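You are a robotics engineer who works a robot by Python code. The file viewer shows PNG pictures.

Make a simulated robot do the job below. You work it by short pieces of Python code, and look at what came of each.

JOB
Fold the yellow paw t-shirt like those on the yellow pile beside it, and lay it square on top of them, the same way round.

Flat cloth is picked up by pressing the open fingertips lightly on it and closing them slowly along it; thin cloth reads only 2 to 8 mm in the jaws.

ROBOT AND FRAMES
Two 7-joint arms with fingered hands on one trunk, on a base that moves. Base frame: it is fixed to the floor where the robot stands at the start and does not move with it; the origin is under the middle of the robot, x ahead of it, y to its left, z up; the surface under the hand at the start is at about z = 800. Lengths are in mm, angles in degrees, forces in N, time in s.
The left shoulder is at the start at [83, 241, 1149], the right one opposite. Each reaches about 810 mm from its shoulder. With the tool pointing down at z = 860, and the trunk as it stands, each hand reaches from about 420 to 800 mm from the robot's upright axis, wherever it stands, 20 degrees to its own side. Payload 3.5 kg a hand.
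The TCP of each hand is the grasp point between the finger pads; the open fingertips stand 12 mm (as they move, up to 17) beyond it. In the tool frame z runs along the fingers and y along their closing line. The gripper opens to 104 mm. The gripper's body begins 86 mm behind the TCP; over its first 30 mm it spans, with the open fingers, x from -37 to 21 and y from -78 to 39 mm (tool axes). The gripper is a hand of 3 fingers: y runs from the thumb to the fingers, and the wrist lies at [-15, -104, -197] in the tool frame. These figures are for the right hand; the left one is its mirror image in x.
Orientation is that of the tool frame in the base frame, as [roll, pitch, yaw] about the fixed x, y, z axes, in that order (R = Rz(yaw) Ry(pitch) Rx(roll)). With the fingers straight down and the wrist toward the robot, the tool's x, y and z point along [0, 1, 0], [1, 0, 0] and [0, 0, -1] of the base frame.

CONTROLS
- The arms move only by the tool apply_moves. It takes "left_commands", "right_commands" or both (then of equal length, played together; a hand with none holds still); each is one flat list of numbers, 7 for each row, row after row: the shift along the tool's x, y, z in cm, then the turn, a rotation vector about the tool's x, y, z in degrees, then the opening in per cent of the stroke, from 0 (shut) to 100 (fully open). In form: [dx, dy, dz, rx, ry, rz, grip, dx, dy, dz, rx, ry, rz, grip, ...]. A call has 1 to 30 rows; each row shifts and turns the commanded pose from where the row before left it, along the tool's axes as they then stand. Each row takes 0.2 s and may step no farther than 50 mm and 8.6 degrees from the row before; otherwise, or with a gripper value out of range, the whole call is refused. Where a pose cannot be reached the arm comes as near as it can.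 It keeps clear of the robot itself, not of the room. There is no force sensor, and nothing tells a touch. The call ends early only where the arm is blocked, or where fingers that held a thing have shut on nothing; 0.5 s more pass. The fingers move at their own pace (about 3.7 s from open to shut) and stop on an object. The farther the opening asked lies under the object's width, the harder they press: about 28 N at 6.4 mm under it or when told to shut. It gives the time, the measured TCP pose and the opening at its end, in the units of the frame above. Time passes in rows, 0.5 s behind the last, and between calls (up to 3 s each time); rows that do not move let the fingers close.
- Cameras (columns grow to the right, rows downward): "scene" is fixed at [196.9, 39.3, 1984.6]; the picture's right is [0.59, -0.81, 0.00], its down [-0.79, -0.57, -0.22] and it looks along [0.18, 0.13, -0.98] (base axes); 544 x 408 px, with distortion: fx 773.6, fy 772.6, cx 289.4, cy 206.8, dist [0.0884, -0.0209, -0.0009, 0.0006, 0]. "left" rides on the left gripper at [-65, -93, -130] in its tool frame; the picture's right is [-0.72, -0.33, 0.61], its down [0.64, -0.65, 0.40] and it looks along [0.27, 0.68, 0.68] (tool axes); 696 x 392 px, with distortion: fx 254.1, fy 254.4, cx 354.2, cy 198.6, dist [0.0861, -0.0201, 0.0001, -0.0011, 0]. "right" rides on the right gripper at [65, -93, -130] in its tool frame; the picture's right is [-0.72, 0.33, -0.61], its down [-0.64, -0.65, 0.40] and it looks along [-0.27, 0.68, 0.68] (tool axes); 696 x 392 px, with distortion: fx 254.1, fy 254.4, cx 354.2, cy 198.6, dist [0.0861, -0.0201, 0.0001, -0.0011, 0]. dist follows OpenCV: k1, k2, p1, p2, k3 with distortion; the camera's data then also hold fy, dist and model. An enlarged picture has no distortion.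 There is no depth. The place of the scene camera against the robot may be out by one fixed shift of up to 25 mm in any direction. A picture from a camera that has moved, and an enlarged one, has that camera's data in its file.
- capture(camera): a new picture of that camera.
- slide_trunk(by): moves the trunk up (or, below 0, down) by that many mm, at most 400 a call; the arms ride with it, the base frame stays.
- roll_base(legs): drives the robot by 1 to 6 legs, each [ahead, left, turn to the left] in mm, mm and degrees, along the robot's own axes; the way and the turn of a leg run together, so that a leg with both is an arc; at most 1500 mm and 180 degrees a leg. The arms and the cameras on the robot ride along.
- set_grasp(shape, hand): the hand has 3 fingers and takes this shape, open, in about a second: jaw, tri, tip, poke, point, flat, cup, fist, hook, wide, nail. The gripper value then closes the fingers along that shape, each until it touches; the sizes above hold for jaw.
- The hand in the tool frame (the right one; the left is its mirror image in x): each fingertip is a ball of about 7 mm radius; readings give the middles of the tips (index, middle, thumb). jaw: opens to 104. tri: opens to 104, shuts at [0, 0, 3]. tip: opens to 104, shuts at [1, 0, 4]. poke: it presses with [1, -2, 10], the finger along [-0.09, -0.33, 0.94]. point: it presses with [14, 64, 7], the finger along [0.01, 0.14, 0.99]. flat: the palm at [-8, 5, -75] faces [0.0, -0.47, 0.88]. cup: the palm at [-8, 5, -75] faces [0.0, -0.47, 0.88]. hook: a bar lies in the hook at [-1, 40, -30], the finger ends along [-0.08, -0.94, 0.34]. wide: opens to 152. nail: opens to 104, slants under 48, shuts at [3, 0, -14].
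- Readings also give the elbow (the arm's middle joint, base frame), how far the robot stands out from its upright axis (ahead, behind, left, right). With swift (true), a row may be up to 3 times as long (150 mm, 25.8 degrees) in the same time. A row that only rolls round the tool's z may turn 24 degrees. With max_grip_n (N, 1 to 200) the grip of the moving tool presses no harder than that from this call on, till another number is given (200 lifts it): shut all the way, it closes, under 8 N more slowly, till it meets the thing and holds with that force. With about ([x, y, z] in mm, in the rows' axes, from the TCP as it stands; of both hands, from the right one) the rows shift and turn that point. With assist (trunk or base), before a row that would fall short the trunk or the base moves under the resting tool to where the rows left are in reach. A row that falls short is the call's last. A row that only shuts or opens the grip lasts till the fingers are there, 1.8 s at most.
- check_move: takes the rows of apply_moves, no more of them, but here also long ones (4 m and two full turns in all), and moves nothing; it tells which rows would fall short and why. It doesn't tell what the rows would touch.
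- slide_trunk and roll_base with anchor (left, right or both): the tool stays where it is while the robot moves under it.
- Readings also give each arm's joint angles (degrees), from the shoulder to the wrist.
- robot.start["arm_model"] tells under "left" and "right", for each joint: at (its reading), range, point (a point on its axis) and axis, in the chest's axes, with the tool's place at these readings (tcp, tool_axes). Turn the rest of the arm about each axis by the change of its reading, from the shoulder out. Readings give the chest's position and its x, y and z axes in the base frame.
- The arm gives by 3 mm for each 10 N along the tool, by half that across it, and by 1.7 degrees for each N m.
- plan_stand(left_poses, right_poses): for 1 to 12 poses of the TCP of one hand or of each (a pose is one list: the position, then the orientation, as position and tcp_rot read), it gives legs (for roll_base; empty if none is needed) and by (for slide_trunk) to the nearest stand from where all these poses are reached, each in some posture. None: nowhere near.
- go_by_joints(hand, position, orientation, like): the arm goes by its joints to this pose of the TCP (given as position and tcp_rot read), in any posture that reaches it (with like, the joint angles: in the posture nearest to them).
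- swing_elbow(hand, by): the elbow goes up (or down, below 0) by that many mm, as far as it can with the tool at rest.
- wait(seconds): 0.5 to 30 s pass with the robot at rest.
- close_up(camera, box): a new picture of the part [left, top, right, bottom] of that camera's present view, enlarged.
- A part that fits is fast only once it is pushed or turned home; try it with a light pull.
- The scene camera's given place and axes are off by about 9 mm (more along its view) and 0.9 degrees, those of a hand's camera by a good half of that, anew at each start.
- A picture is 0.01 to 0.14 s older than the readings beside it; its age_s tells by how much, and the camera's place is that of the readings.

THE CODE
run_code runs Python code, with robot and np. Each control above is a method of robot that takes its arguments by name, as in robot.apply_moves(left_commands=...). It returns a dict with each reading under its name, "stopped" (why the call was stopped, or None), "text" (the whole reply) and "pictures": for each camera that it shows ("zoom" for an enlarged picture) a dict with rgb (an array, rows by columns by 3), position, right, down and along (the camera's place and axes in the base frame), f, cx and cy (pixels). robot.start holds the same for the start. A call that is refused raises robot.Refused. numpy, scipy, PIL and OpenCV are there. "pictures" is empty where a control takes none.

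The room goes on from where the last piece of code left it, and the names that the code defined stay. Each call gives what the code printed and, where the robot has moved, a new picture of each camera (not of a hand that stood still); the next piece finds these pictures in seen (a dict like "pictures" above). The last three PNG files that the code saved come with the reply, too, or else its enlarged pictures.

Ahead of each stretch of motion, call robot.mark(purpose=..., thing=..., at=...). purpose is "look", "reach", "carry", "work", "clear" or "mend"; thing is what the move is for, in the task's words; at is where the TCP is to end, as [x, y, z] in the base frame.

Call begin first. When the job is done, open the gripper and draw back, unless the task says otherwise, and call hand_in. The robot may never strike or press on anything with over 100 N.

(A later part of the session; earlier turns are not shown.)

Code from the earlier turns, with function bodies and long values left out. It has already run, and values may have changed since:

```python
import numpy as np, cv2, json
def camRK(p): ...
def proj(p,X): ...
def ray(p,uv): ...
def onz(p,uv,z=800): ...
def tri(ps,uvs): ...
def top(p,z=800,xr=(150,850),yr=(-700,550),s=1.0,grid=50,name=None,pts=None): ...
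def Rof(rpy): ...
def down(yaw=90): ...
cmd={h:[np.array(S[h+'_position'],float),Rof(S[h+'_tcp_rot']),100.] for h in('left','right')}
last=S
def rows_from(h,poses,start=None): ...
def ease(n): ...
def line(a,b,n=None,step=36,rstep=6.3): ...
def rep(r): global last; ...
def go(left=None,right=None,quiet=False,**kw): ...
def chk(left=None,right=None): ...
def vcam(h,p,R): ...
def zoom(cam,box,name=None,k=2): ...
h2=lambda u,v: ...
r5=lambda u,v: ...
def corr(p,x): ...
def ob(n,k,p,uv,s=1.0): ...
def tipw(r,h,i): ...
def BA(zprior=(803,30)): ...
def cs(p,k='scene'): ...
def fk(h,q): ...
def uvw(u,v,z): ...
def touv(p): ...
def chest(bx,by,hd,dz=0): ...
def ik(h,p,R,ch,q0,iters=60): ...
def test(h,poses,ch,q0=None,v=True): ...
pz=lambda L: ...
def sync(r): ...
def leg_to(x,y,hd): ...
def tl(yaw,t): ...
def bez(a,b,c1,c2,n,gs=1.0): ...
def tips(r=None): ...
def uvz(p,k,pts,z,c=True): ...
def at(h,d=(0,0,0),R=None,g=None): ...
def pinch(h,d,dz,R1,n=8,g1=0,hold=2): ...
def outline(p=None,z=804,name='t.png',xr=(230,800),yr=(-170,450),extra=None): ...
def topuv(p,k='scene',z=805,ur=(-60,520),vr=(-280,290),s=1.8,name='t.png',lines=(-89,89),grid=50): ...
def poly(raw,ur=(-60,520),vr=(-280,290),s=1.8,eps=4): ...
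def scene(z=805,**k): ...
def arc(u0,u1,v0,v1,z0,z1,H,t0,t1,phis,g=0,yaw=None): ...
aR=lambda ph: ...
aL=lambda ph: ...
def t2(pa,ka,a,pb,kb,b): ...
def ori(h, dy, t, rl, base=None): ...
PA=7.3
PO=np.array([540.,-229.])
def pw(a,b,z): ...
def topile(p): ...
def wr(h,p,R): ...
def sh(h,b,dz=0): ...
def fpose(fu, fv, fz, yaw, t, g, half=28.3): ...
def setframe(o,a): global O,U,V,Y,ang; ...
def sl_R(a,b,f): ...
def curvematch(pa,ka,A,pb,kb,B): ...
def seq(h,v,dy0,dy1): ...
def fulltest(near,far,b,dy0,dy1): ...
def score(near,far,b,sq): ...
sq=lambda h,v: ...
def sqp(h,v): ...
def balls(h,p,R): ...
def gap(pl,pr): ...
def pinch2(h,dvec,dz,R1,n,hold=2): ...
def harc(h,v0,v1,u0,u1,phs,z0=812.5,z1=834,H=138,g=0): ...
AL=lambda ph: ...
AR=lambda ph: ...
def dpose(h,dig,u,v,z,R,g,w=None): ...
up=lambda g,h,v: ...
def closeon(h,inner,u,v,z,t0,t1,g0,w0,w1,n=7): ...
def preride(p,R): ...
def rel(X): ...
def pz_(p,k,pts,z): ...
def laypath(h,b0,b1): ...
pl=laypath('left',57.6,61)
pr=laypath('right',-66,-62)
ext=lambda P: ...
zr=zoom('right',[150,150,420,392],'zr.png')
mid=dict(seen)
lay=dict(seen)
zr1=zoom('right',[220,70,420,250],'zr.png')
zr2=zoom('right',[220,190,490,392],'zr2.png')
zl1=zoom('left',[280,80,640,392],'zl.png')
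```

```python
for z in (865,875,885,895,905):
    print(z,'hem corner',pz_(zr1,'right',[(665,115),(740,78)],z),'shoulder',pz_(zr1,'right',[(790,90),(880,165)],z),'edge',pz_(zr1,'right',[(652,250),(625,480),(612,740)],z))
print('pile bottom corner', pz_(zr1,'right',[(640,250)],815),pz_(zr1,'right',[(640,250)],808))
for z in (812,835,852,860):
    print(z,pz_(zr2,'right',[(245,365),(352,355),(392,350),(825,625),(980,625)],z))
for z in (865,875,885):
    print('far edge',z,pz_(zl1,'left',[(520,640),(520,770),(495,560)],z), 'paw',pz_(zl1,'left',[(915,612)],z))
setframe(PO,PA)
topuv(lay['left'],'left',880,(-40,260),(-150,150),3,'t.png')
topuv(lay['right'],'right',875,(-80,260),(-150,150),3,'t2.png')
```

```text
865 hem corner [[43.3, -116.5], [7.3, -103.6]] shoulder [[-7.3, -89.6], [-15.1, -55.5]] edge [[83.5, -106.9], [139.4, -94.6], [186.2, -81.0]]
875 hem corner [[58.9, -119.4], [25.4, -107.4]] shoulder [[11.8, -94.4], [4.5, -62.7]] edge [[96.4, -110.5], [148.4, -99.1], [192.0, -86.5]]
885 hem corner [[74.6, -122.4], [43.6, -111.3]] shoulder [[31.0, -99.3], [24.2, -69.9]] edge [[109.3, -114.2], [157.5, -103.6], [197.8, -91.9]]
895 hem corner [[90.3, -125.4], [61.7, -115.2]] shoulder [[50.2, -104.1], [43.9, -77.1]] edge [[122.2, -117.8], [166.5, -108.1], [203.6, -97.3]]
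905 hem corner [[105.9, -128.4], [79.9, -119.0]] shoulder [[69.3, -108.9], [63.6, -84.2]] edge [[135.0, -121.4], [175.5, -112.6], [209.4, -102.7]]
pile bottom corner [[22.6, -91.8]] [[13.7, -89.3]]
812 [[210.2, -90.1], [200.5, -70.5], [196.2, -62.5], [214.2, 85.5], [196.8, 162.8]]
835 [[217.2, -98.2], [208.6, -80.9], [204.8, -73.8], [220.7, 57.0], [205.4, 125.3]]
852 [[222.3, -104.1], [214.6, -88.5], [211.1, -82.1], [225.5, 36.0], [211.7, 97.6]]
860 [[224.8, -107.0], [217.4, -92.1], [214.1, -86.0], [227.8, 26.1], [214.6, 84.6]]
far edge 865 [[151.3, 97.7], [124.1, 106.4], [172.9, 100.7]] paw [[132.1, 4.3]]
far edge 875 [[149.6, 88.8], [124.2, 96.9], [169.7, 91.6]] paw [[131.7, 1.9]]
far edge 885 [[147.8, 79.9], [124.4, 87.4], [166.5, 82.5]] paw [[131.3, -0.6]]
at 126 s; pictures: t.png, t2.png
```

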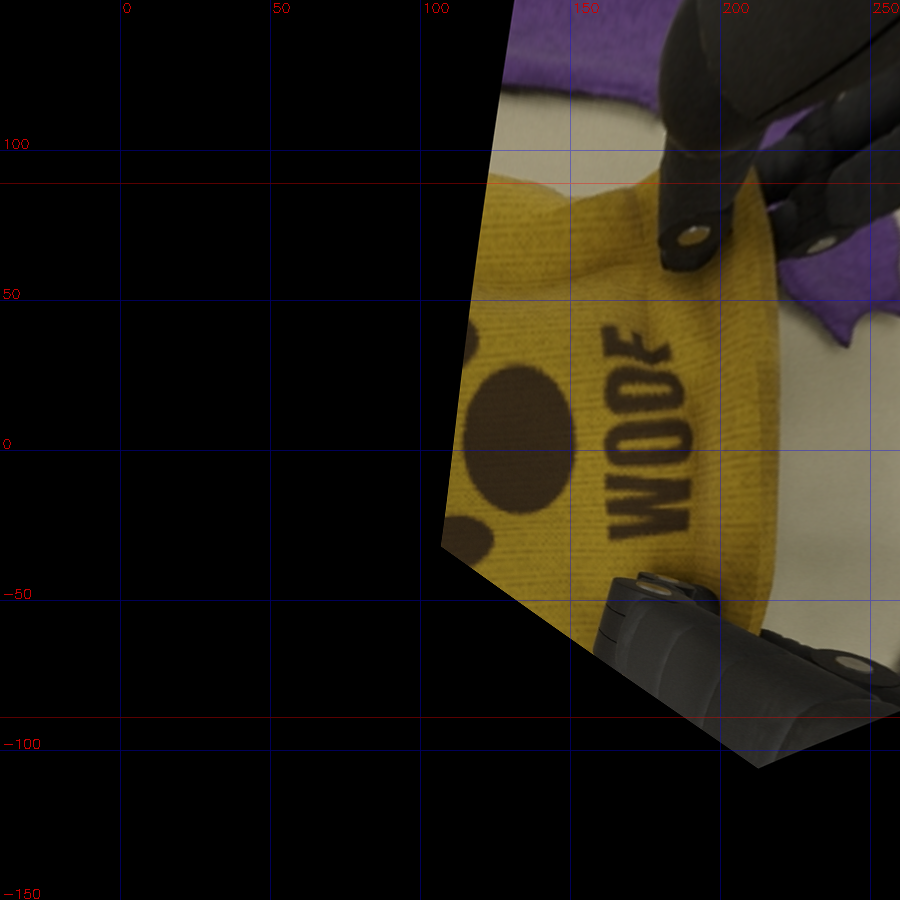

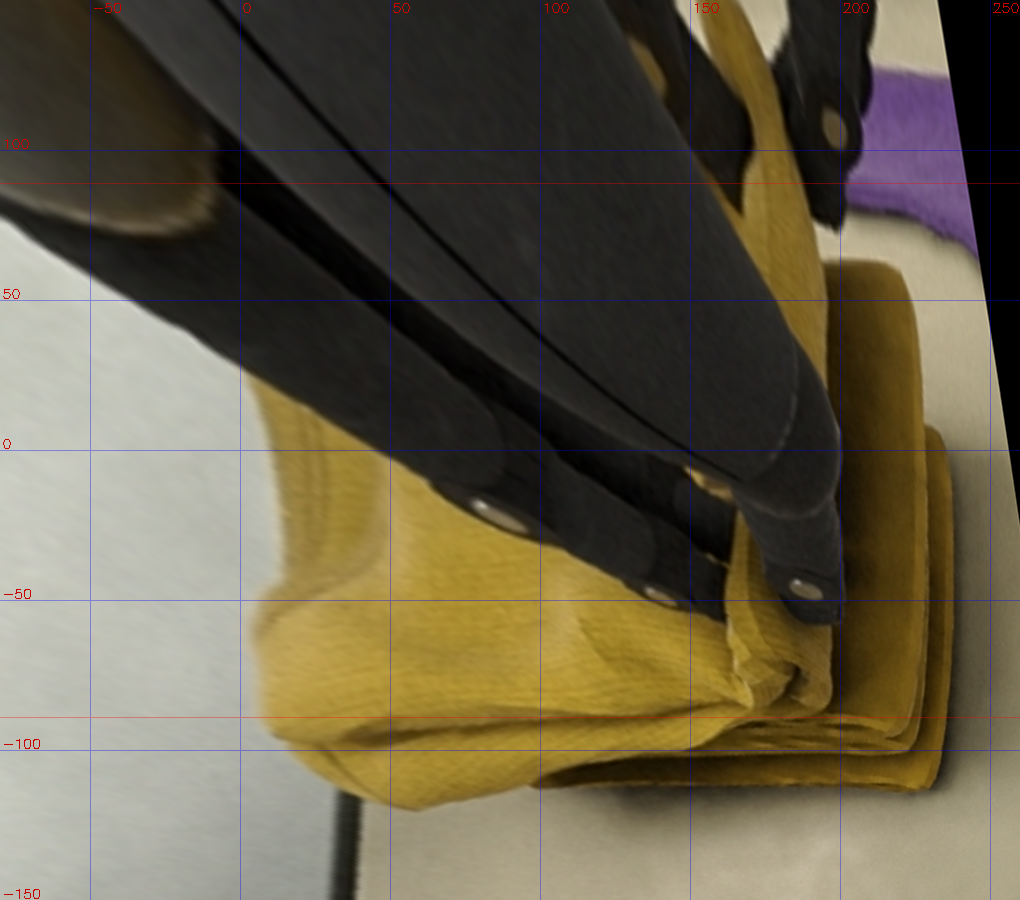

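```python
for z in (858,862):
    print(z,'pile pad, toes',pz_(zr,'right',[(700,695),(640,568),(713,520),(775,552),(808,640)],z))
zl2=zoom('left',[430,250,696,392],'zl.png')
topuv(mid['right'],'right',861,(-40,260),(-150,150),3,'t2.png')
# stereo of my print: mid picture has moved cloth; use left finger contact heights only
for h in('left','right'):
    print(h,[ (np.round(topile(tipw(last,h,i))[0],1),round(float(tipw(last,h,i)[2]),1)) for i in range(3)])
```

```text
858 pile pad, toes [[144.8, -4.0], [121.0, -33.7], [100.0, -15.1], [100.5, 10.3], [120.7, 30.0]]
862 pile pad, toes [[145.9, -6.5], [122.5, -35.7], [101.8, -17.4], [102.3, 7.5], [122.2, 26.9]]
left [(array([201.7,  58. ]), 891.0), (array([198.1,  73.1]), 893.2), (array([181.3,  57. ]), 893.3)]
right [(array([179.6, -66. ]), 892.2), (array([183. , -48.8]), 893.0), (array([200.6, -63.7]), 892.4)]
at 126 s; pictures: zl.png, t2.png
```

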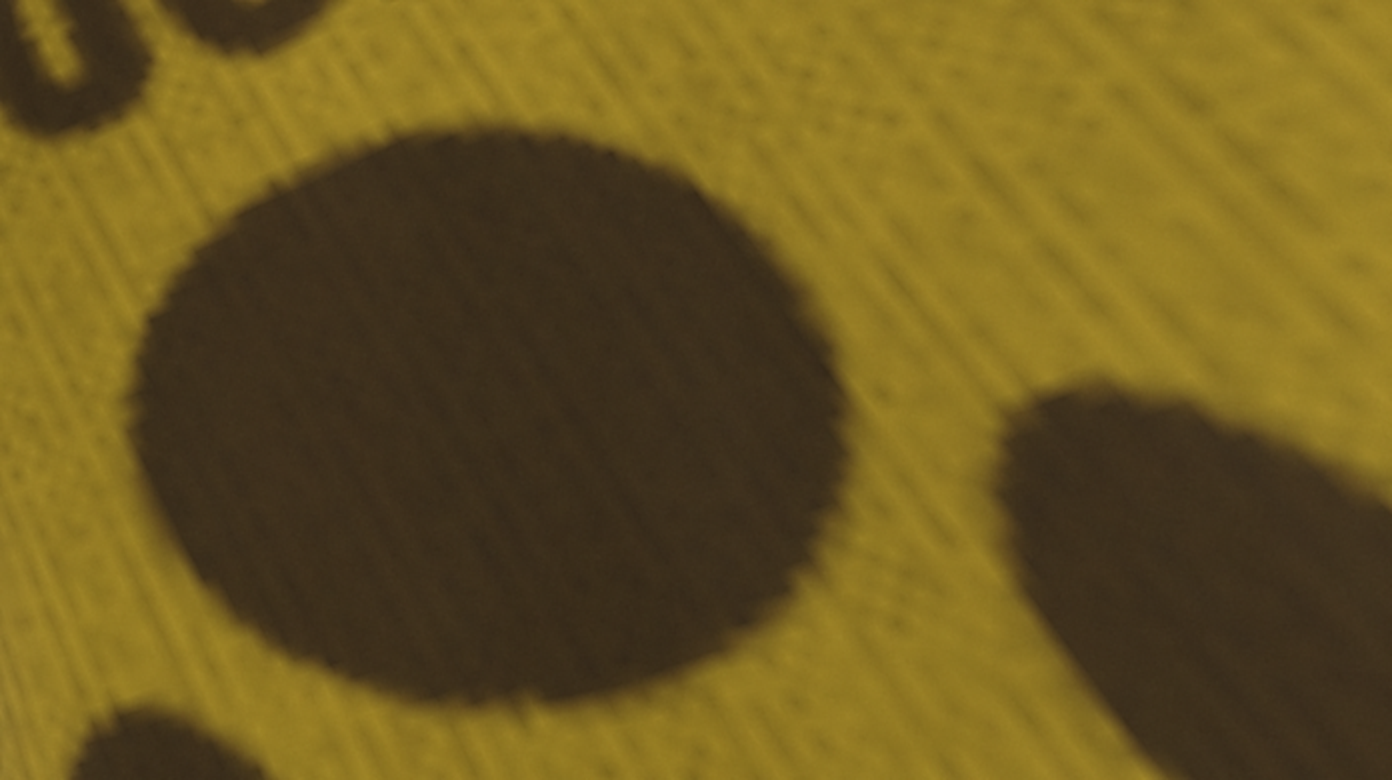

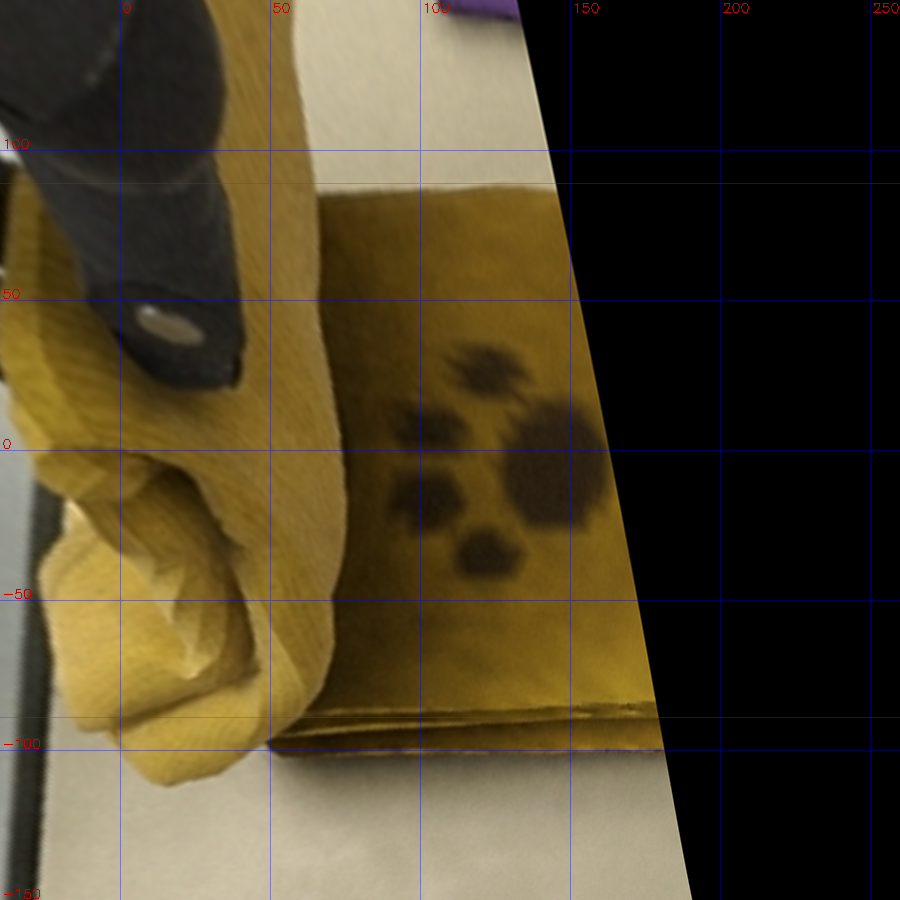

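```python
def fin(h,b,a,z,t,dy=12,rl=7,n=5,g=0):
    s=1 if h=='left' else -1
    return line(cmd[h],(pw(a,b,z),ori(h,dy,-s*t,rl,90+PA),g),n)
for t in (15,25,35):
    print('t',t)
    ql=fin('left',62,205,890,t); qr=fin('right',-61,205,890,t)
    chk(ql,qr); print(gap(ql,qr))
```

```text
t 15
left hand would fall short: row 3, 4 (row 3: the arm is stretched; short by 4.0 mm and 3.0 degrees; the last pose is in reach with the trunk moved by -150.0 mm; with assist the robot looks for a place from which the rows are in reach)
left fingertips at the last pose, as now bent (base frame): [[627.0, -436.0, 884.0], [641.0, -430.0, 886.0], [623.0, -417.0, 890.0]]
right fingertips at the last pose, as now bent (base frame): [[500.0, -430.0, 888.0], [517.0, -430.0, 890.0], [506.0, -449.0, 885.0]]
[30, 31, 32, 34, 34]
t 25
left hand would fall short: row 2, 3, 4, 5 (row 2: the arm is stretched; short by 4.0 mm and 5.0 degrees; no clear posture reaches the last pose from here; it does with the base 100.0 mm ahead and 0.0 to the left and the trunk moved by -150.0; with assist the robot looks for a place from which the rows are in reach)
right hand would fall short: row 4 (row 4: the arm is stretched; short by 4.0 mm and 5.0 degrees; the last pose is in reach with the trunk moved by -150.0 mm; with assist the robot looks for a place from which the rows are in reach)
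left fingertips at the last pose, as now bent (base frame): [[626.0, -435.0, 882.0], [641.0, -428.0, 885.0], [623.0, -417.0, 892.0]]
right fingertips at the last pose, as now bent (base frame): [[500.0, -431.0, 890.0], [517.0, -431.0, 892.0], [506.0, -449.0, 884.0]]
[31, 33, 35, 38, 40]
t 35
left hand would fall short: row 2, 3, 4, 5 (row 2: the arm is stretched; short by 4.0 mm and 7.0 degrees; no clear posture reaches the last pose from here; it does with the base 200.0 mm ahead and 0.0 to the left; with assist the robot looks for a place from which the rows are in reach)
right hand would fall short: row 3, 4, 5 (row 3: the arm is stretched; short by 3.0 mm and 5.0 degrees; the last pose is in reach with the trunk moved by -200.0 mm; with assist the robot looks for a place from which the rows are in reach)
left fingertips at the last pose, as now bent (base frame): [[626.0, -433.0, 881.0], [641.0, -427.0, 883.0], [623.0, -417.0, 893.0]]
right fingertips at the last pose, as now bent (base frame): [[500.0, -431.0, 892.0], [517.0, -431.0, 893.0], [507.0, -448.0, 882.0]]
[31, 34, 39, 43, 47]
at 126 s; pictures: scene
```

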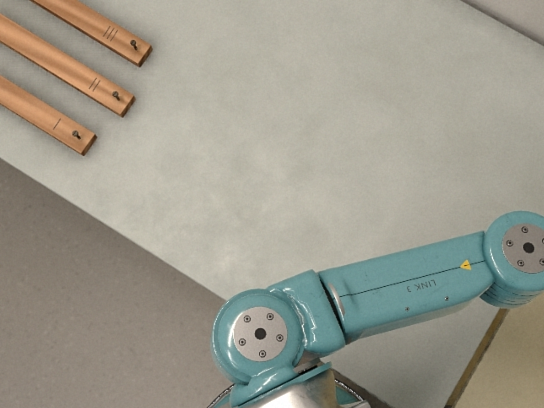

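```python
for t,rl,dy in ((5,7,12),(8,10,12),(12,13,12),(15,16,12),(12,10,18)):
    print('t',t,rl,dy)
    ql=fin('left',62,204,889,t,dy,rl,n=4); qr=fin('right',-61,204,889,15,12,7,n=4)
    r_=robot.check_move(left_commands=rows_from('left',ql),right_commands=rows_from('right',qr)); print(r_['text'][:200]); print(gap(ql,qr))
```

```text
t 5 7 12
left hand would fall short: row 4 (row 4: the arm is stretched; short by 5.0 mm and 0.0 degrees; the last pose is in reach with the trunk moved by -150.0 mm; with assist the robot looks for a place fr
[31, 33, 36, 37]
t 8 10 12
left hand would fall short: row 3, 4 (row 3: the arm is stretched; short by 4.0 mm and 1.0 degrees; the last pose is in reach with the trunk moved by -50.0 mm; with assist the robot looks for a place 
[29, 29, 29, 30]
t 12 13 12
left hand would fall short: row 3, 4 (row 3: the arm is stretched; short by 5.0 mm and 3.0 degrees; the last pose is in reach with the trunk moved by -100.0 mm; with assist the robot looks for a place
[28, 25, 23, 21]
t 15 16 12
left hand would fall short: row 3, 4 (row 3: the arm is stretched; short by 5.0 mm and 4.0 degrees; the last pose is in reach with the trunk moved by -100.0 mm; with assist the robot looks for a place
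[26, 22, 17, 14]
t 12 10 18
left hand would fall short: row 3, 4 (row 3: the arm is stretched; short by 5.0 mm and 4.0 degrees; the last pose is in reach with the trunk moved by -100.0 mm; with assist the robot looks for a place
[28, 25, 23, 22]
at 126 s; pictures: scene
```

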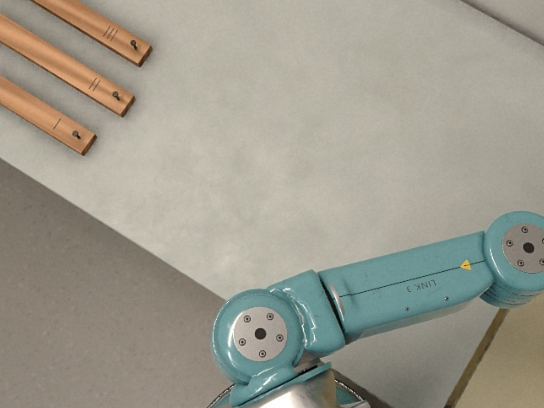

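```python
ql=fin('left',62,204,890,0,12,7,n=4); qr=fin('right',-61,204,890,10,12,7,n=4)
r_=chk(ql,qr)
if 'short' not in r_['text']:
    robot.mark(purpose='carry',thing='folded yellow paw t-shirt',at=[float(x) for x in pw(204,-61,890)])
    r=go(ql,qr)
```

```text
every row is in reach
left fingertips at the last pose, as now bent (base frame): [[627.0, -436.0, 886.0], [641.0, -430.0, 888.0], [624.0, -416.0, 888.0]]
right fingertips at the last pose, as now bent (base frame): [[500.0, -430.0, 887.0], [517.0, -430.0, 889.0], [506.0, -449.0, 886.0]]
t 127.8 stopped None
  left [626.7, -424.3, 890.4] [-180.0, -7.0, 19.3] w 10.3 err [-0.7 -0.8  0.4] q [91.3, -5.1, -82.3, 32.7, 74.4, -49.8, -5.3] elb [446.0, -86.0, 1108.0]
  right [504.7, -439.7, 889.9] [170.0, 7.2, 175.2] w 10.1 err [-0.7 -0.6 -0.1] q [84.4, 12.3, -61.9, 32.7, 108.6, -90.4, -100.4] elb [220.0, -492.0, 1081.0]
  base [23.2, -66.1, -29.1] chest [81.1, -96.3, 1152.7]
at 128 s; pictures: scene, right, left
```

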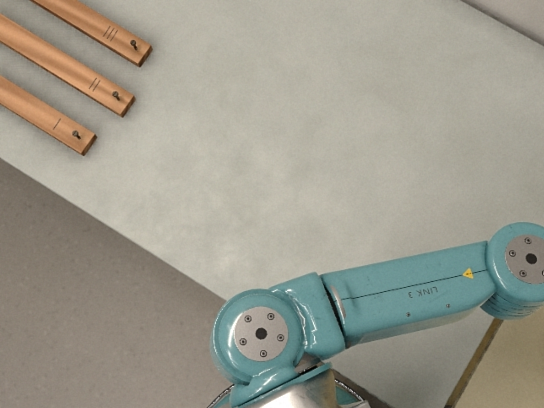

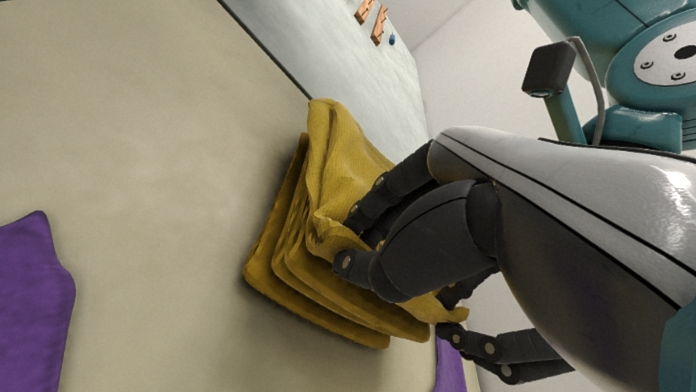

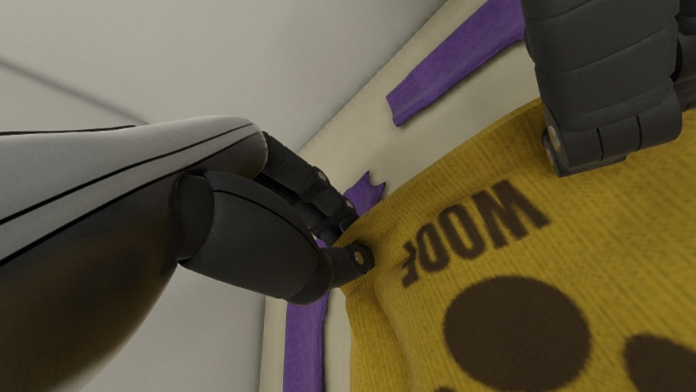

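```python
lay2=dict(seen)
zr3=zoom('right',[220,70,420,250],'zr.png')
zr4=zoom('right',[220,190,490,392],'zr2.png')
topuv(lay2['left'],'left',880,(80,260),(-120,120),3,'t.png')
for z in (870,880,890):
    print(z,topile(onz(cs(lay2['left'],'left'),[(515,333)],z)))
```

```text
870 [[143.98588644   5.31165526]]
880 [[143.27645298   2.54132266]]
890 [[142.56701952  -0.22900994]]
at 128 s; pictures: zr.png, zr2.png, t.png
```

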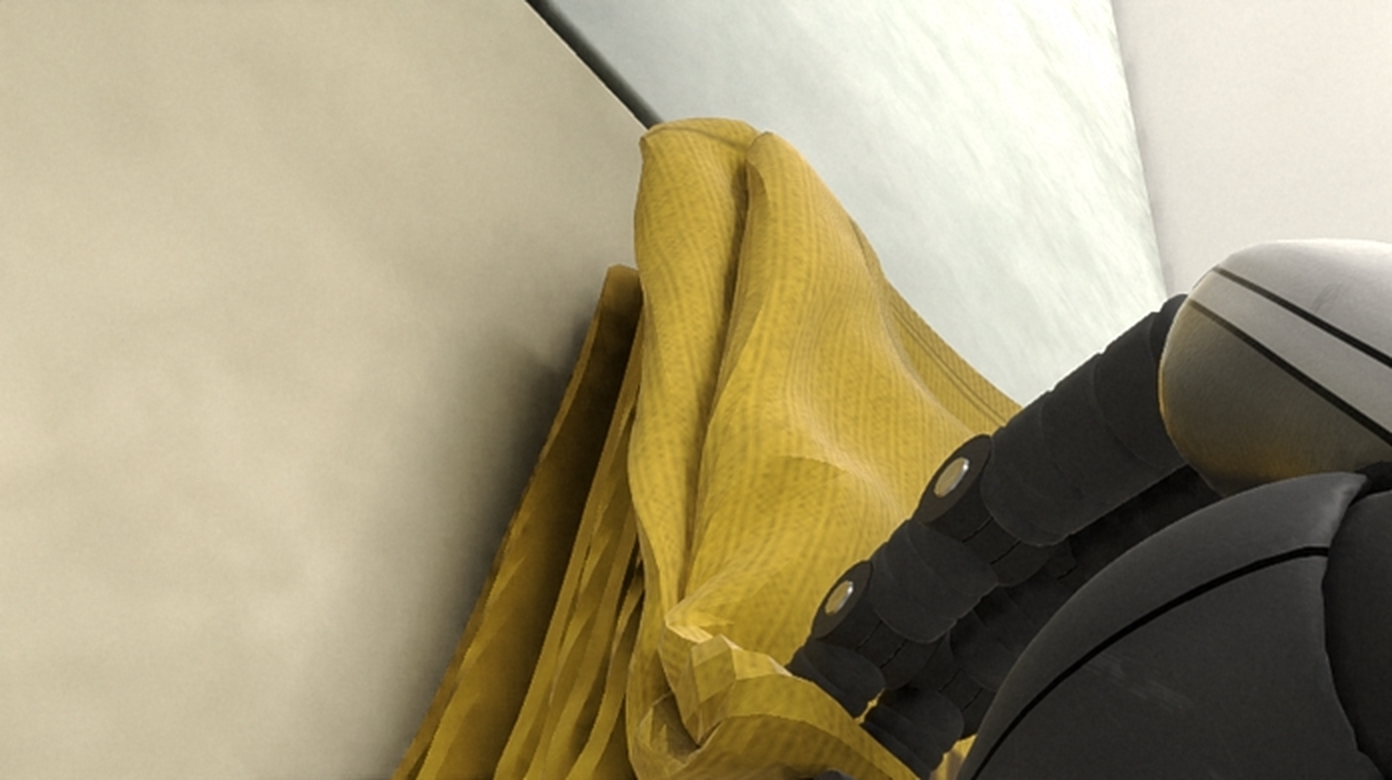

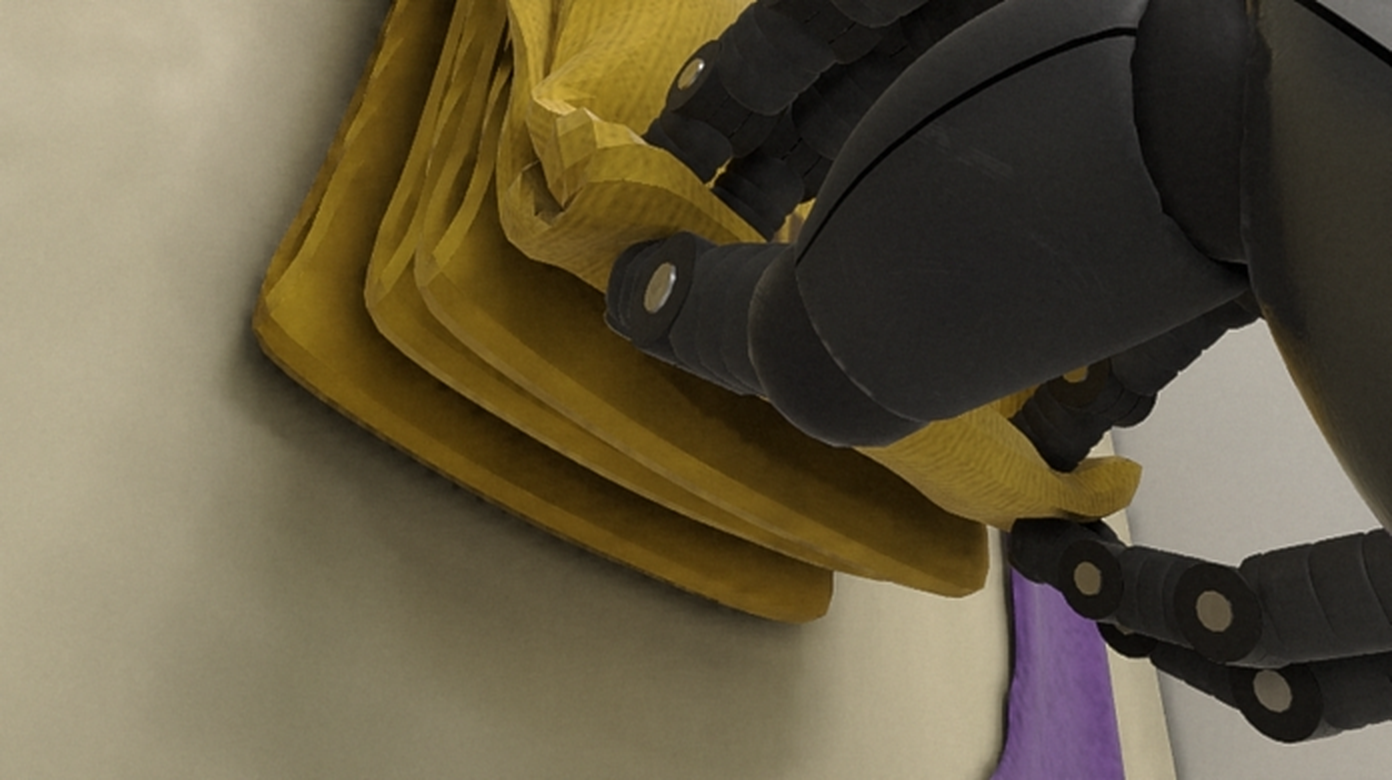

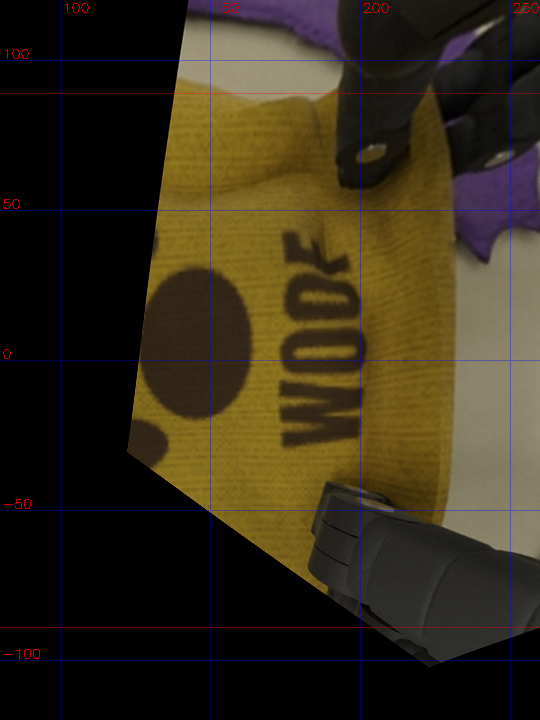

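```python
def sh(p,k,d):
    q=dict(cs(p,k)); q['position']=np.array(q['position'],float)+np.r_[pw(d,0,0)-pw(0,0,0)]; return q
for d in (11,12,13):
    for nm,a,b in (('shoulder',(790,89),(765,132)),('hemcorner',(664,113),(642,138)),('collar',(880,163),(853,222))):
        X,e=tri([sh(zr1,'right',d),cs(zr3,'right')],[h2(*a),h2(*b)])
        print(d,nm,topile(X).round(1),X[2].round(1),np.round(e,1))
for z in (875,880,885,890): print(z,pz_(zr3,'right',[(765,132),(642,138),(853,222)],z))
# lip: left cam sees silhouette, right cam sees left corner
print(t2(zr4,'right',(1140,470),lay2['left'],'left',(2*333,2*246)))
```

```text
11 shoulder [[ 45.7 -98.7]] 886.9 [1.6 1.6]
11 hemcorner [[  72.5 -120. ]] 876.8 [0.3 0.3]
11 collar [[ 30.6 -64.8]] 882.1 [3.5 3.5]
12 shoulder [[ 50.3 -99.8]] 888.8 [1.4 1.4]
12 hemcorner [[  77.3 -120.8]] 879.3 [0.2 0.2]
12 collar [[ 35.  -66.3]] 883.9 [3.3 3.3]
13 shoulder [[  55.  -100.8]] 890.7 [1.3 1.3]
13 hemcorner [[  82.2 -121.7]] 881.7 [0.1 0.1]
13 collar [[ 39.4 -67.7]] 885.6 [3.2 3.2]
875 [[17.2, -90.0], [68.9, -119.1], [15.3, -55.4]]
880 [[29.3, -93.0], [78.8, -120.9], [27.4, -59.9]]
885 [[41.3, -96.1], [88.7, -122.7], [39.6, -64.4]]
890 [[53.4, -99.1], [98.5, -124.4], [51.7, -68.9]]
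([203.5, 63.8, 909.3], np.float64(1.9))
at 128 s; pictures: none, as the robot has not moved
```

```python
ql=line(cmd['left'],(pw(212,62,894),ori('left',13,5,7,90+PA),38),5); qr=line(cmd['right'],(pw(212,-61,894),ori('right',13,2,7,90+PA),38),5)
ql=[(p,R,38) for p,R,g in ql]; qr=[(p,R,38) for p,R,g in qr]
ql=[(cmd['left'][0],cmd['left'][1],38)]*0+ql; 
# first let the fingers part, then ease
ql=[(cmd['left'][0]+[0,0,0.3],cmd['left'][1],38)]+ql; qr=[(cmd['right'][0]+[0,0,0.3],cmd['right'][1],38)]+qr
r_=chk(ql,qr); print(gap(ql,qr))
if 'short' not in r_['text']:
    robot.mark(purpose='clear',thing='folded yellow paw t-shirt',at=[float(x) for x in pw(212,-61,894)])
    r=go(ql,qr)
```

```text
every row is in reach
left fingertips at the last pose, as now bent (base frame): [[628.0, -444.0, 891.0], [642.0, -438.0, 893.0], [625.0, -424.0, 891.0]]
right fingertips at the last pose, as now bent (base frame): [[502.0, -438.0, 890.0], [519.0, -438.0, 891.0], [506.0, -457.0, 891.0]]
[36, 35, 34, 33, 31, 30]
t 130.1 stopped None
  left [628.4, -432.2, 893.8] [175.0, -7.3, 20.4] w 38.6 err [-0.  -0.8 -0.2] q [90.3, -1.3, -83.2, 40.3, 70.2, -45.1, 1.4] elb [458.0, -70.0, 1102.0]
  right [506.0, -448.1, 893.4] [177.9, 6.8, 174.2] w 39.9 err [-0.4 -1.1 -0.6] q [85.3, 14.8, -64.7, 41.3, 103.8, -87.2, -92.8] elb [213.0, -503.0, 1085.0]
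  base [23.2, -66.1, -29.1] chest [81.1, -96.4, 1152.7]
at 130 s; pictures: scene, right, left
```

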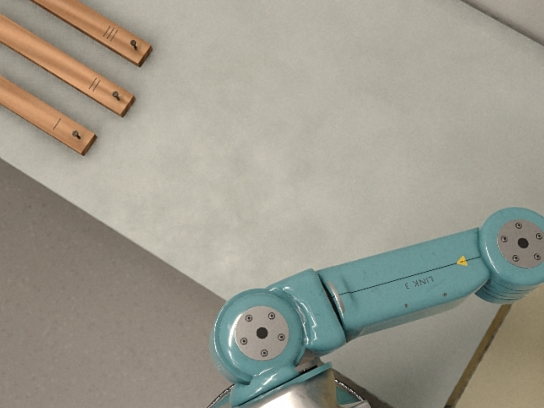

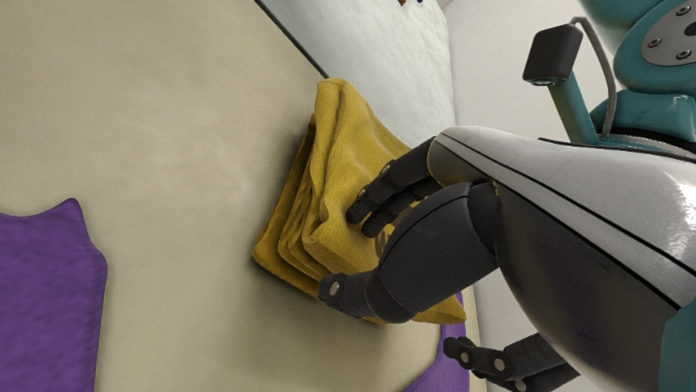

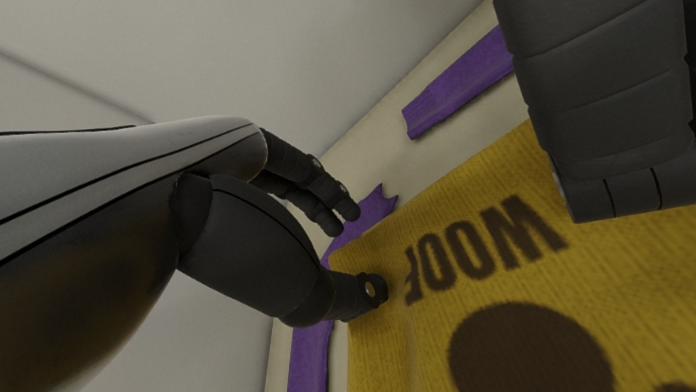

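```python
eL=(pw(20,60,1020),ori('left',13,0,4,90+PA),60); eR=(pw(190,-115,1015),ori('right',13,0,4,90+PA),60)
try:
    ql=bez(cmd['left'],eL,pw(210,62,980),pw(120,62,1020),10); qr=bez(cmd['right'],eR,pw(211,-61,950),pw(200,-90,1000),10)
    for p,q in zip(ql,qr): print(topile(p[0]).round(),p[0][2].round(),topile(q[0]).round(),q[0][2].round(),round(p[2]))
    r_=chk(ql,qr); print(gap(ql,qr))
except Exception as e: print(e)
```

```text
[[211.  62.]] 910.0 [[212. -61.]] 903.0 40
[[205.  62.]] 932.0 [[211. -62.]] 915.0 42
[[191.  62.]] 955.0 [[210. -65.]] 930.0 45
[[170.  62.]] 977.0 [[208. -69.]] 945.0 47
[[144.  62.]] 994.0 [[206. -75.]] 962.0 49
[[115.  61.]] 1006.0 [[203. -82.]] 977.0 51
[[85. 61.]] 1014.0 [[200. -91.]] 991.0 53
[[59. 61.]] 1018.0 [[ 196. -100.]] 1002.0 56
[[36. 60.]] 1020.0 [[ 193. -108.]] 1010.0 58
[[20. 60.]] 1020.0 [[ 190. -115.]] 1015.0 60
every row is in reach
left fingertips at the last pose, as now bent (base frame): [[606.0, -269.0, 1015.0], [622.0, -263.0, 1017.0], [592.0, -216.0, 1017.0]]
right fingertips at the last pose, as now bent (base frame): [[447.0, -405.0, 1010.0], [464.0, -407.0, 1012.0], [447.0, -460.0, 1012.0]]
[36, 46, 61, 80, 93, 108, 123, 140, 156, 169]
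at 134 s; pictures: scene
```

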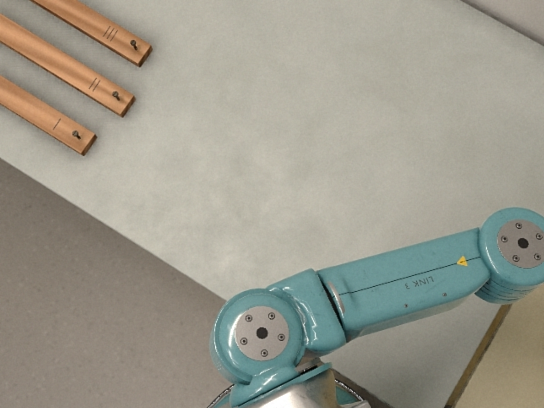

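```python
robot.mark(purpose='clear',thing='folded yellow paw t-shirt',at=[float(x) for x in eR[0]])
r=go(ql,qr)
```

```text
t 138.1 stopped None
  left [601.9, -242.4, 1019.8] [-179.8, -4.3, 20.1] w 62.2 err [-0.2 -1.2 -0.2] q [101.7, 38.0, -79.5, 94.3, 78.5, -66.9, 15.6] elb [517.0, 125.0, 1162.0]
  right [450.1, -432.0, 1014.6] [179.9, 3.8, 174.3] w 60.9 err [ 0.   0.1 -0.4] q [93.3, 26.4, -63.6, 68.1, 109.8, -93.9, -69.6] elb [175.0, -550.0, 1129.0]
  base [23.2, -66.0, -29.1] chest [81.2, -96.4, 1152.5]
at 138 s; pictures: scene, right, left
```

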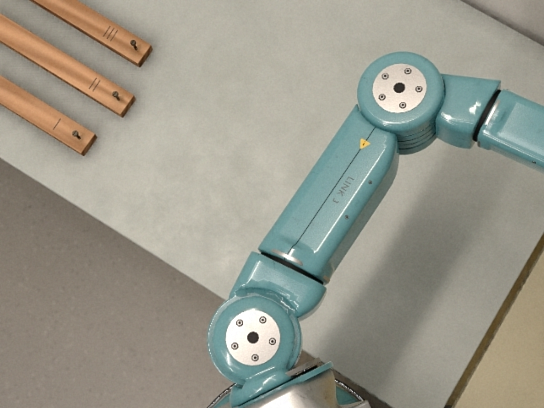

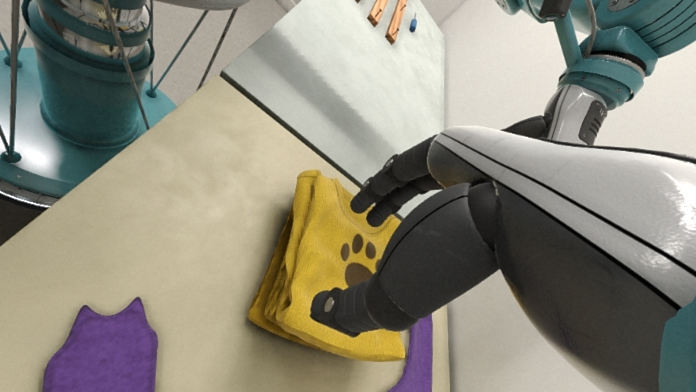

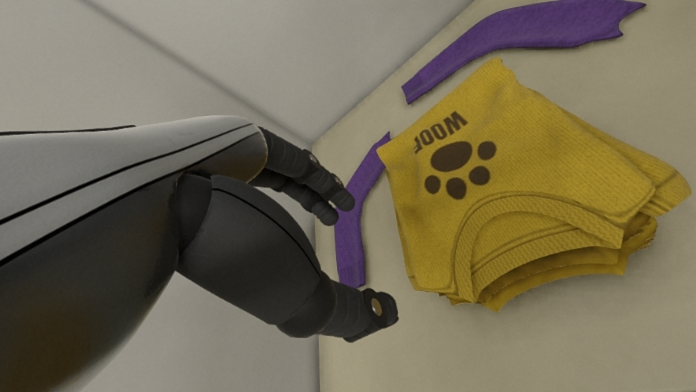

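```python
fin1=dict(seen)
zL=zoom('left',[340,40,696,330],'zl.png')
zR=zoom('right',[210,155,450,375],'zr.png')
topuv(zL,'left',880,(-60,280),(-150,150),3,'t.png')
```

```text
at 138 s; pictures: zl.png, zr.png, t.png
```

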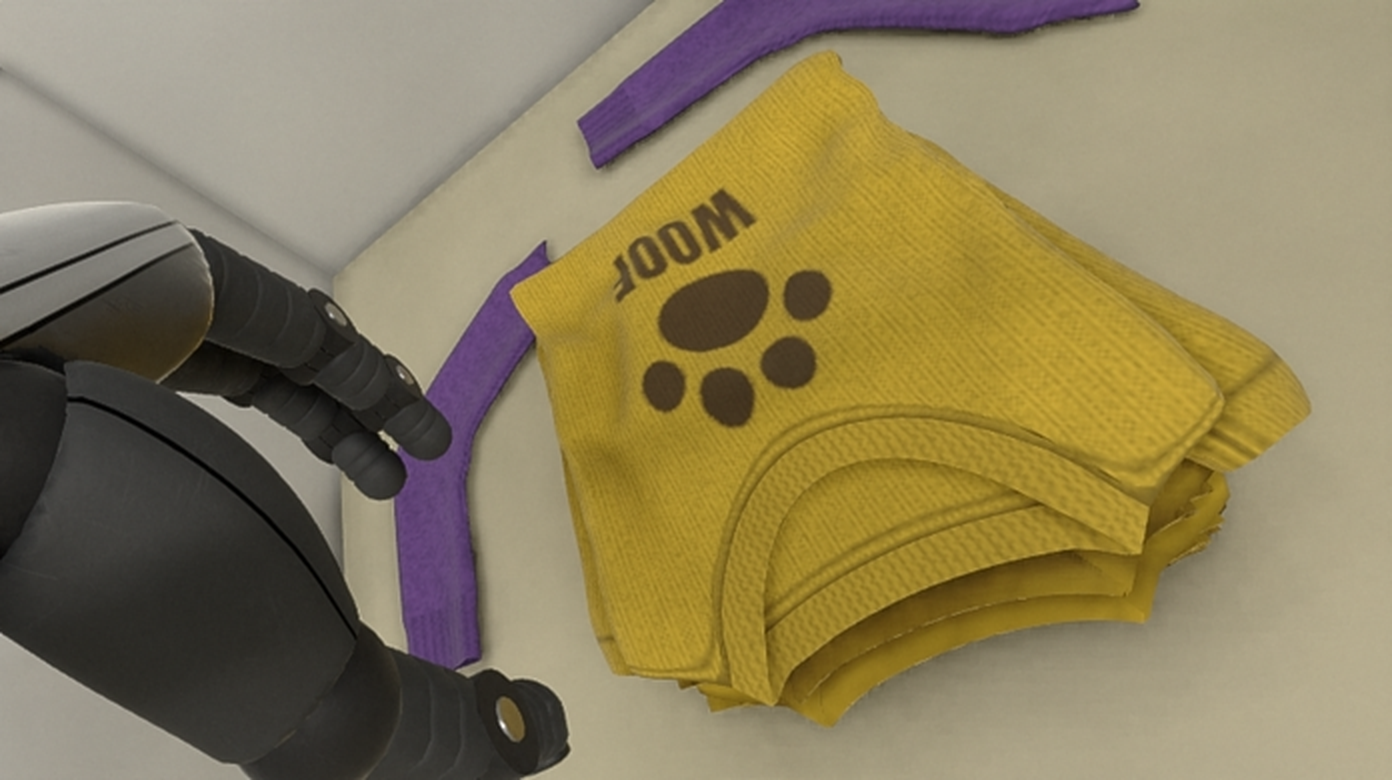

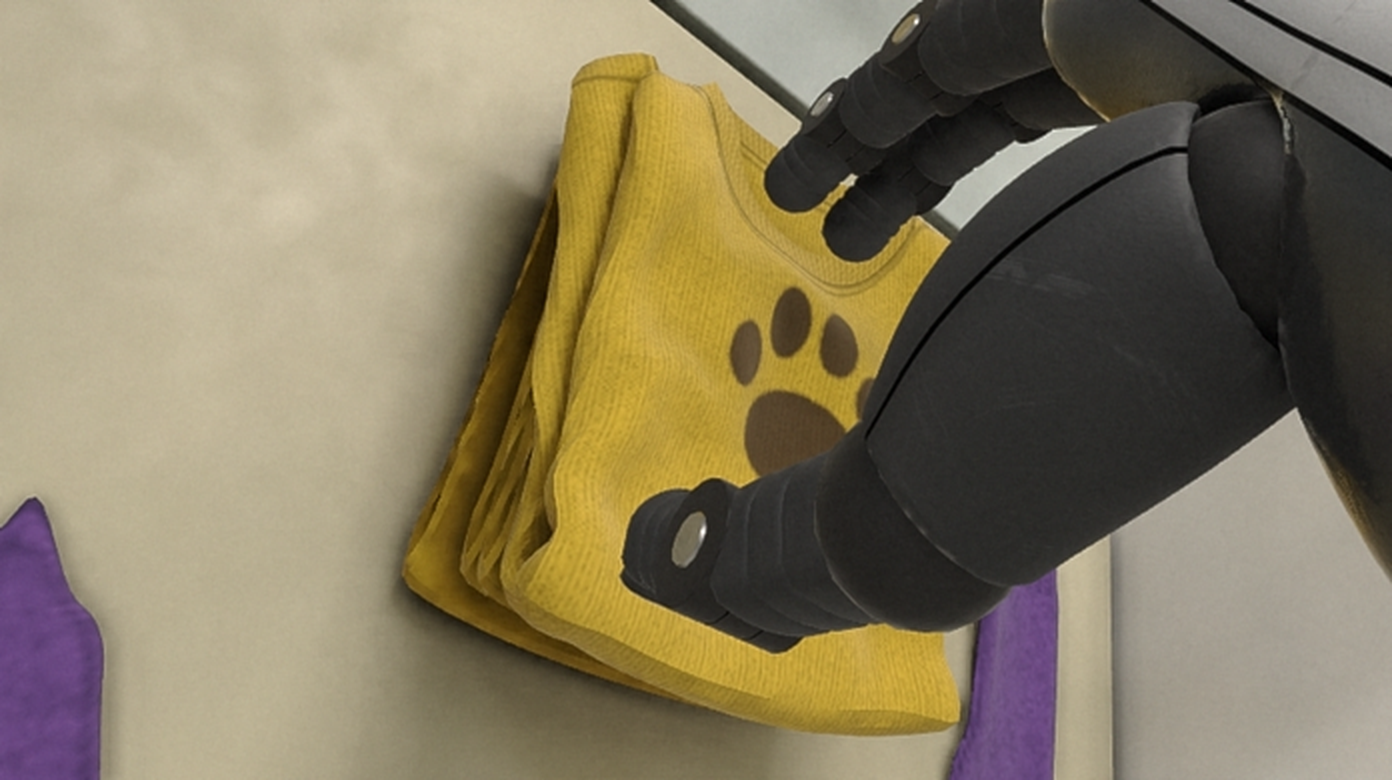

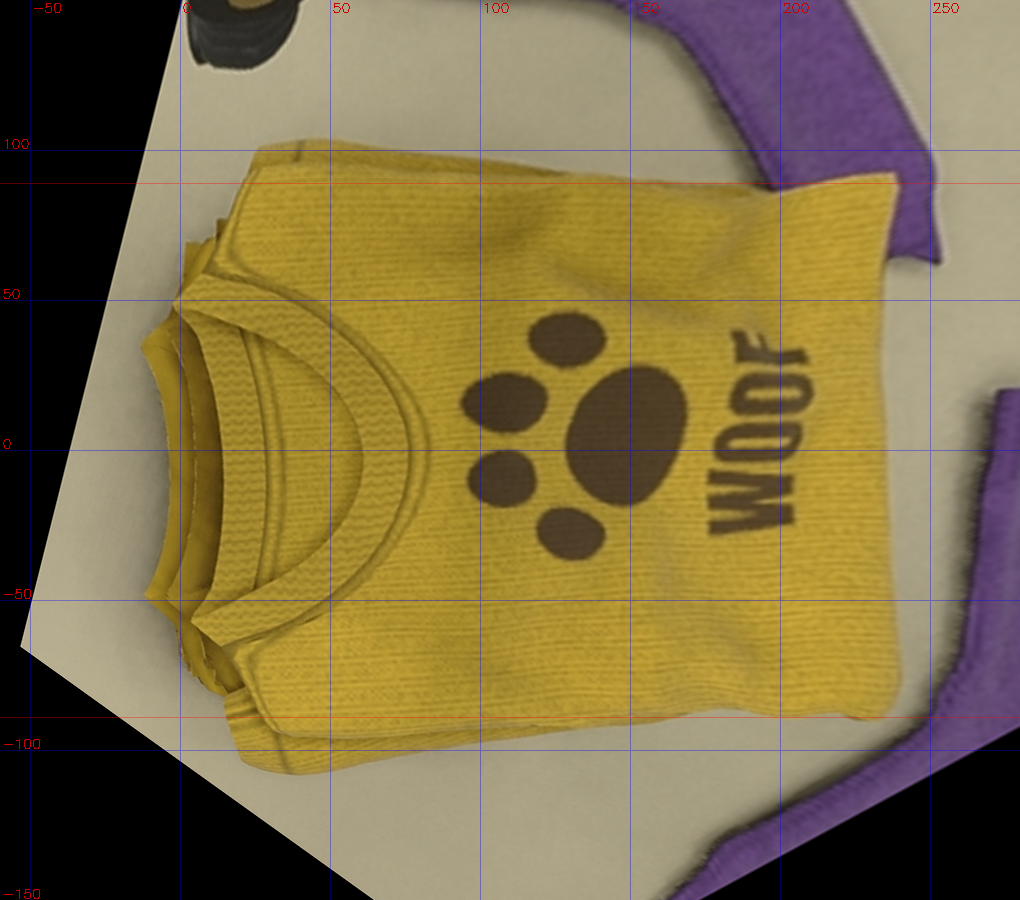

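```python
for nm,a,b in (('toe1',(808,294),(746,352)),('toe2',(789,362),(791,322)),('toe3',(727,396),(839,345)),('farfold',(512,291),(958,718)),('nearfold',(836,54),(522,595)),('nearsh',(1222,400),(648,74)),('collar',(1147,505),(716,85)),('hem',(1308,410),(640,54)),('hem2',(1278,358),(572,82)),('neckfront',(800,415),(835,292))):
    print(nm,t2(zL,'left',a,zR,'right',b))
print('pile bottom near fold corner',pz_(zR,'right',[(404,575)],812),'2nd',pz_(zR,'right',[(464,572)],835))
print('pile collar tips bottom',pz_(zL,'left',[(1147,620),(833,724)],815))
topuv(zR,'right',882,(-60,280),(-150,150),3,'t.png')
```

```text
toe1 ([123.5, -28.3, 888.8], np.float64(0.1))
toe2 ([102.7, -10.2, 888.0], np.float64(0.4))
toe3 ([102.2, 14.2, 889.7], np.float64(0.0))
farfold ([215.5, 81.9, 899.1], np.float64(0.2))
nearfold ([218.7, -86.4, 890.3], np.float64(1.3))
nearsh ([31.5, -93.2, 879.8], np.float64(0.0))
collar ([14.7, -64.1, 879.7], np.float64(1.4))
hem ([22.8, -101.1, 879.1], np.float64(3.0))
hem2 ([41.3, -113.7, 862.0], np.float64(0.6))
neckfront ([82.4, -0.3, 892.8], np.float64(5.4))
pile bottom near fold corner [[210.4, -89.4]] 2nd [[208.3, -79.8]]
pile collar tips bottom [[-2.4, -54.1], [-3.7, 49.5]]
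at 138 s; pictures: t.png
```

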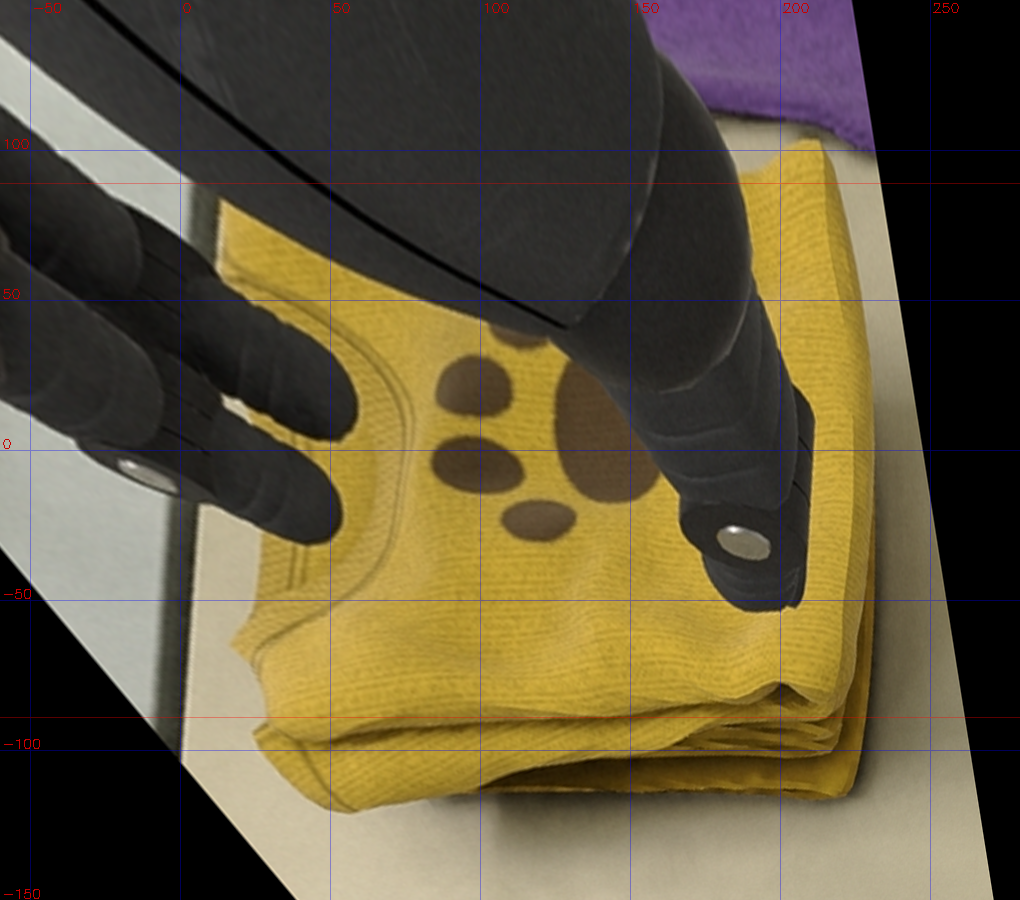

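```python
zA=zoom('left',[560,110,696,260],'za.png')
zB=zoom('right',[255,160,345,280],'zb.png')
zC=zoom('left',[380,215,500,320],'zc.png')
```

```text
at 138 s; pictures: za.png, zb.png, zc.png
```

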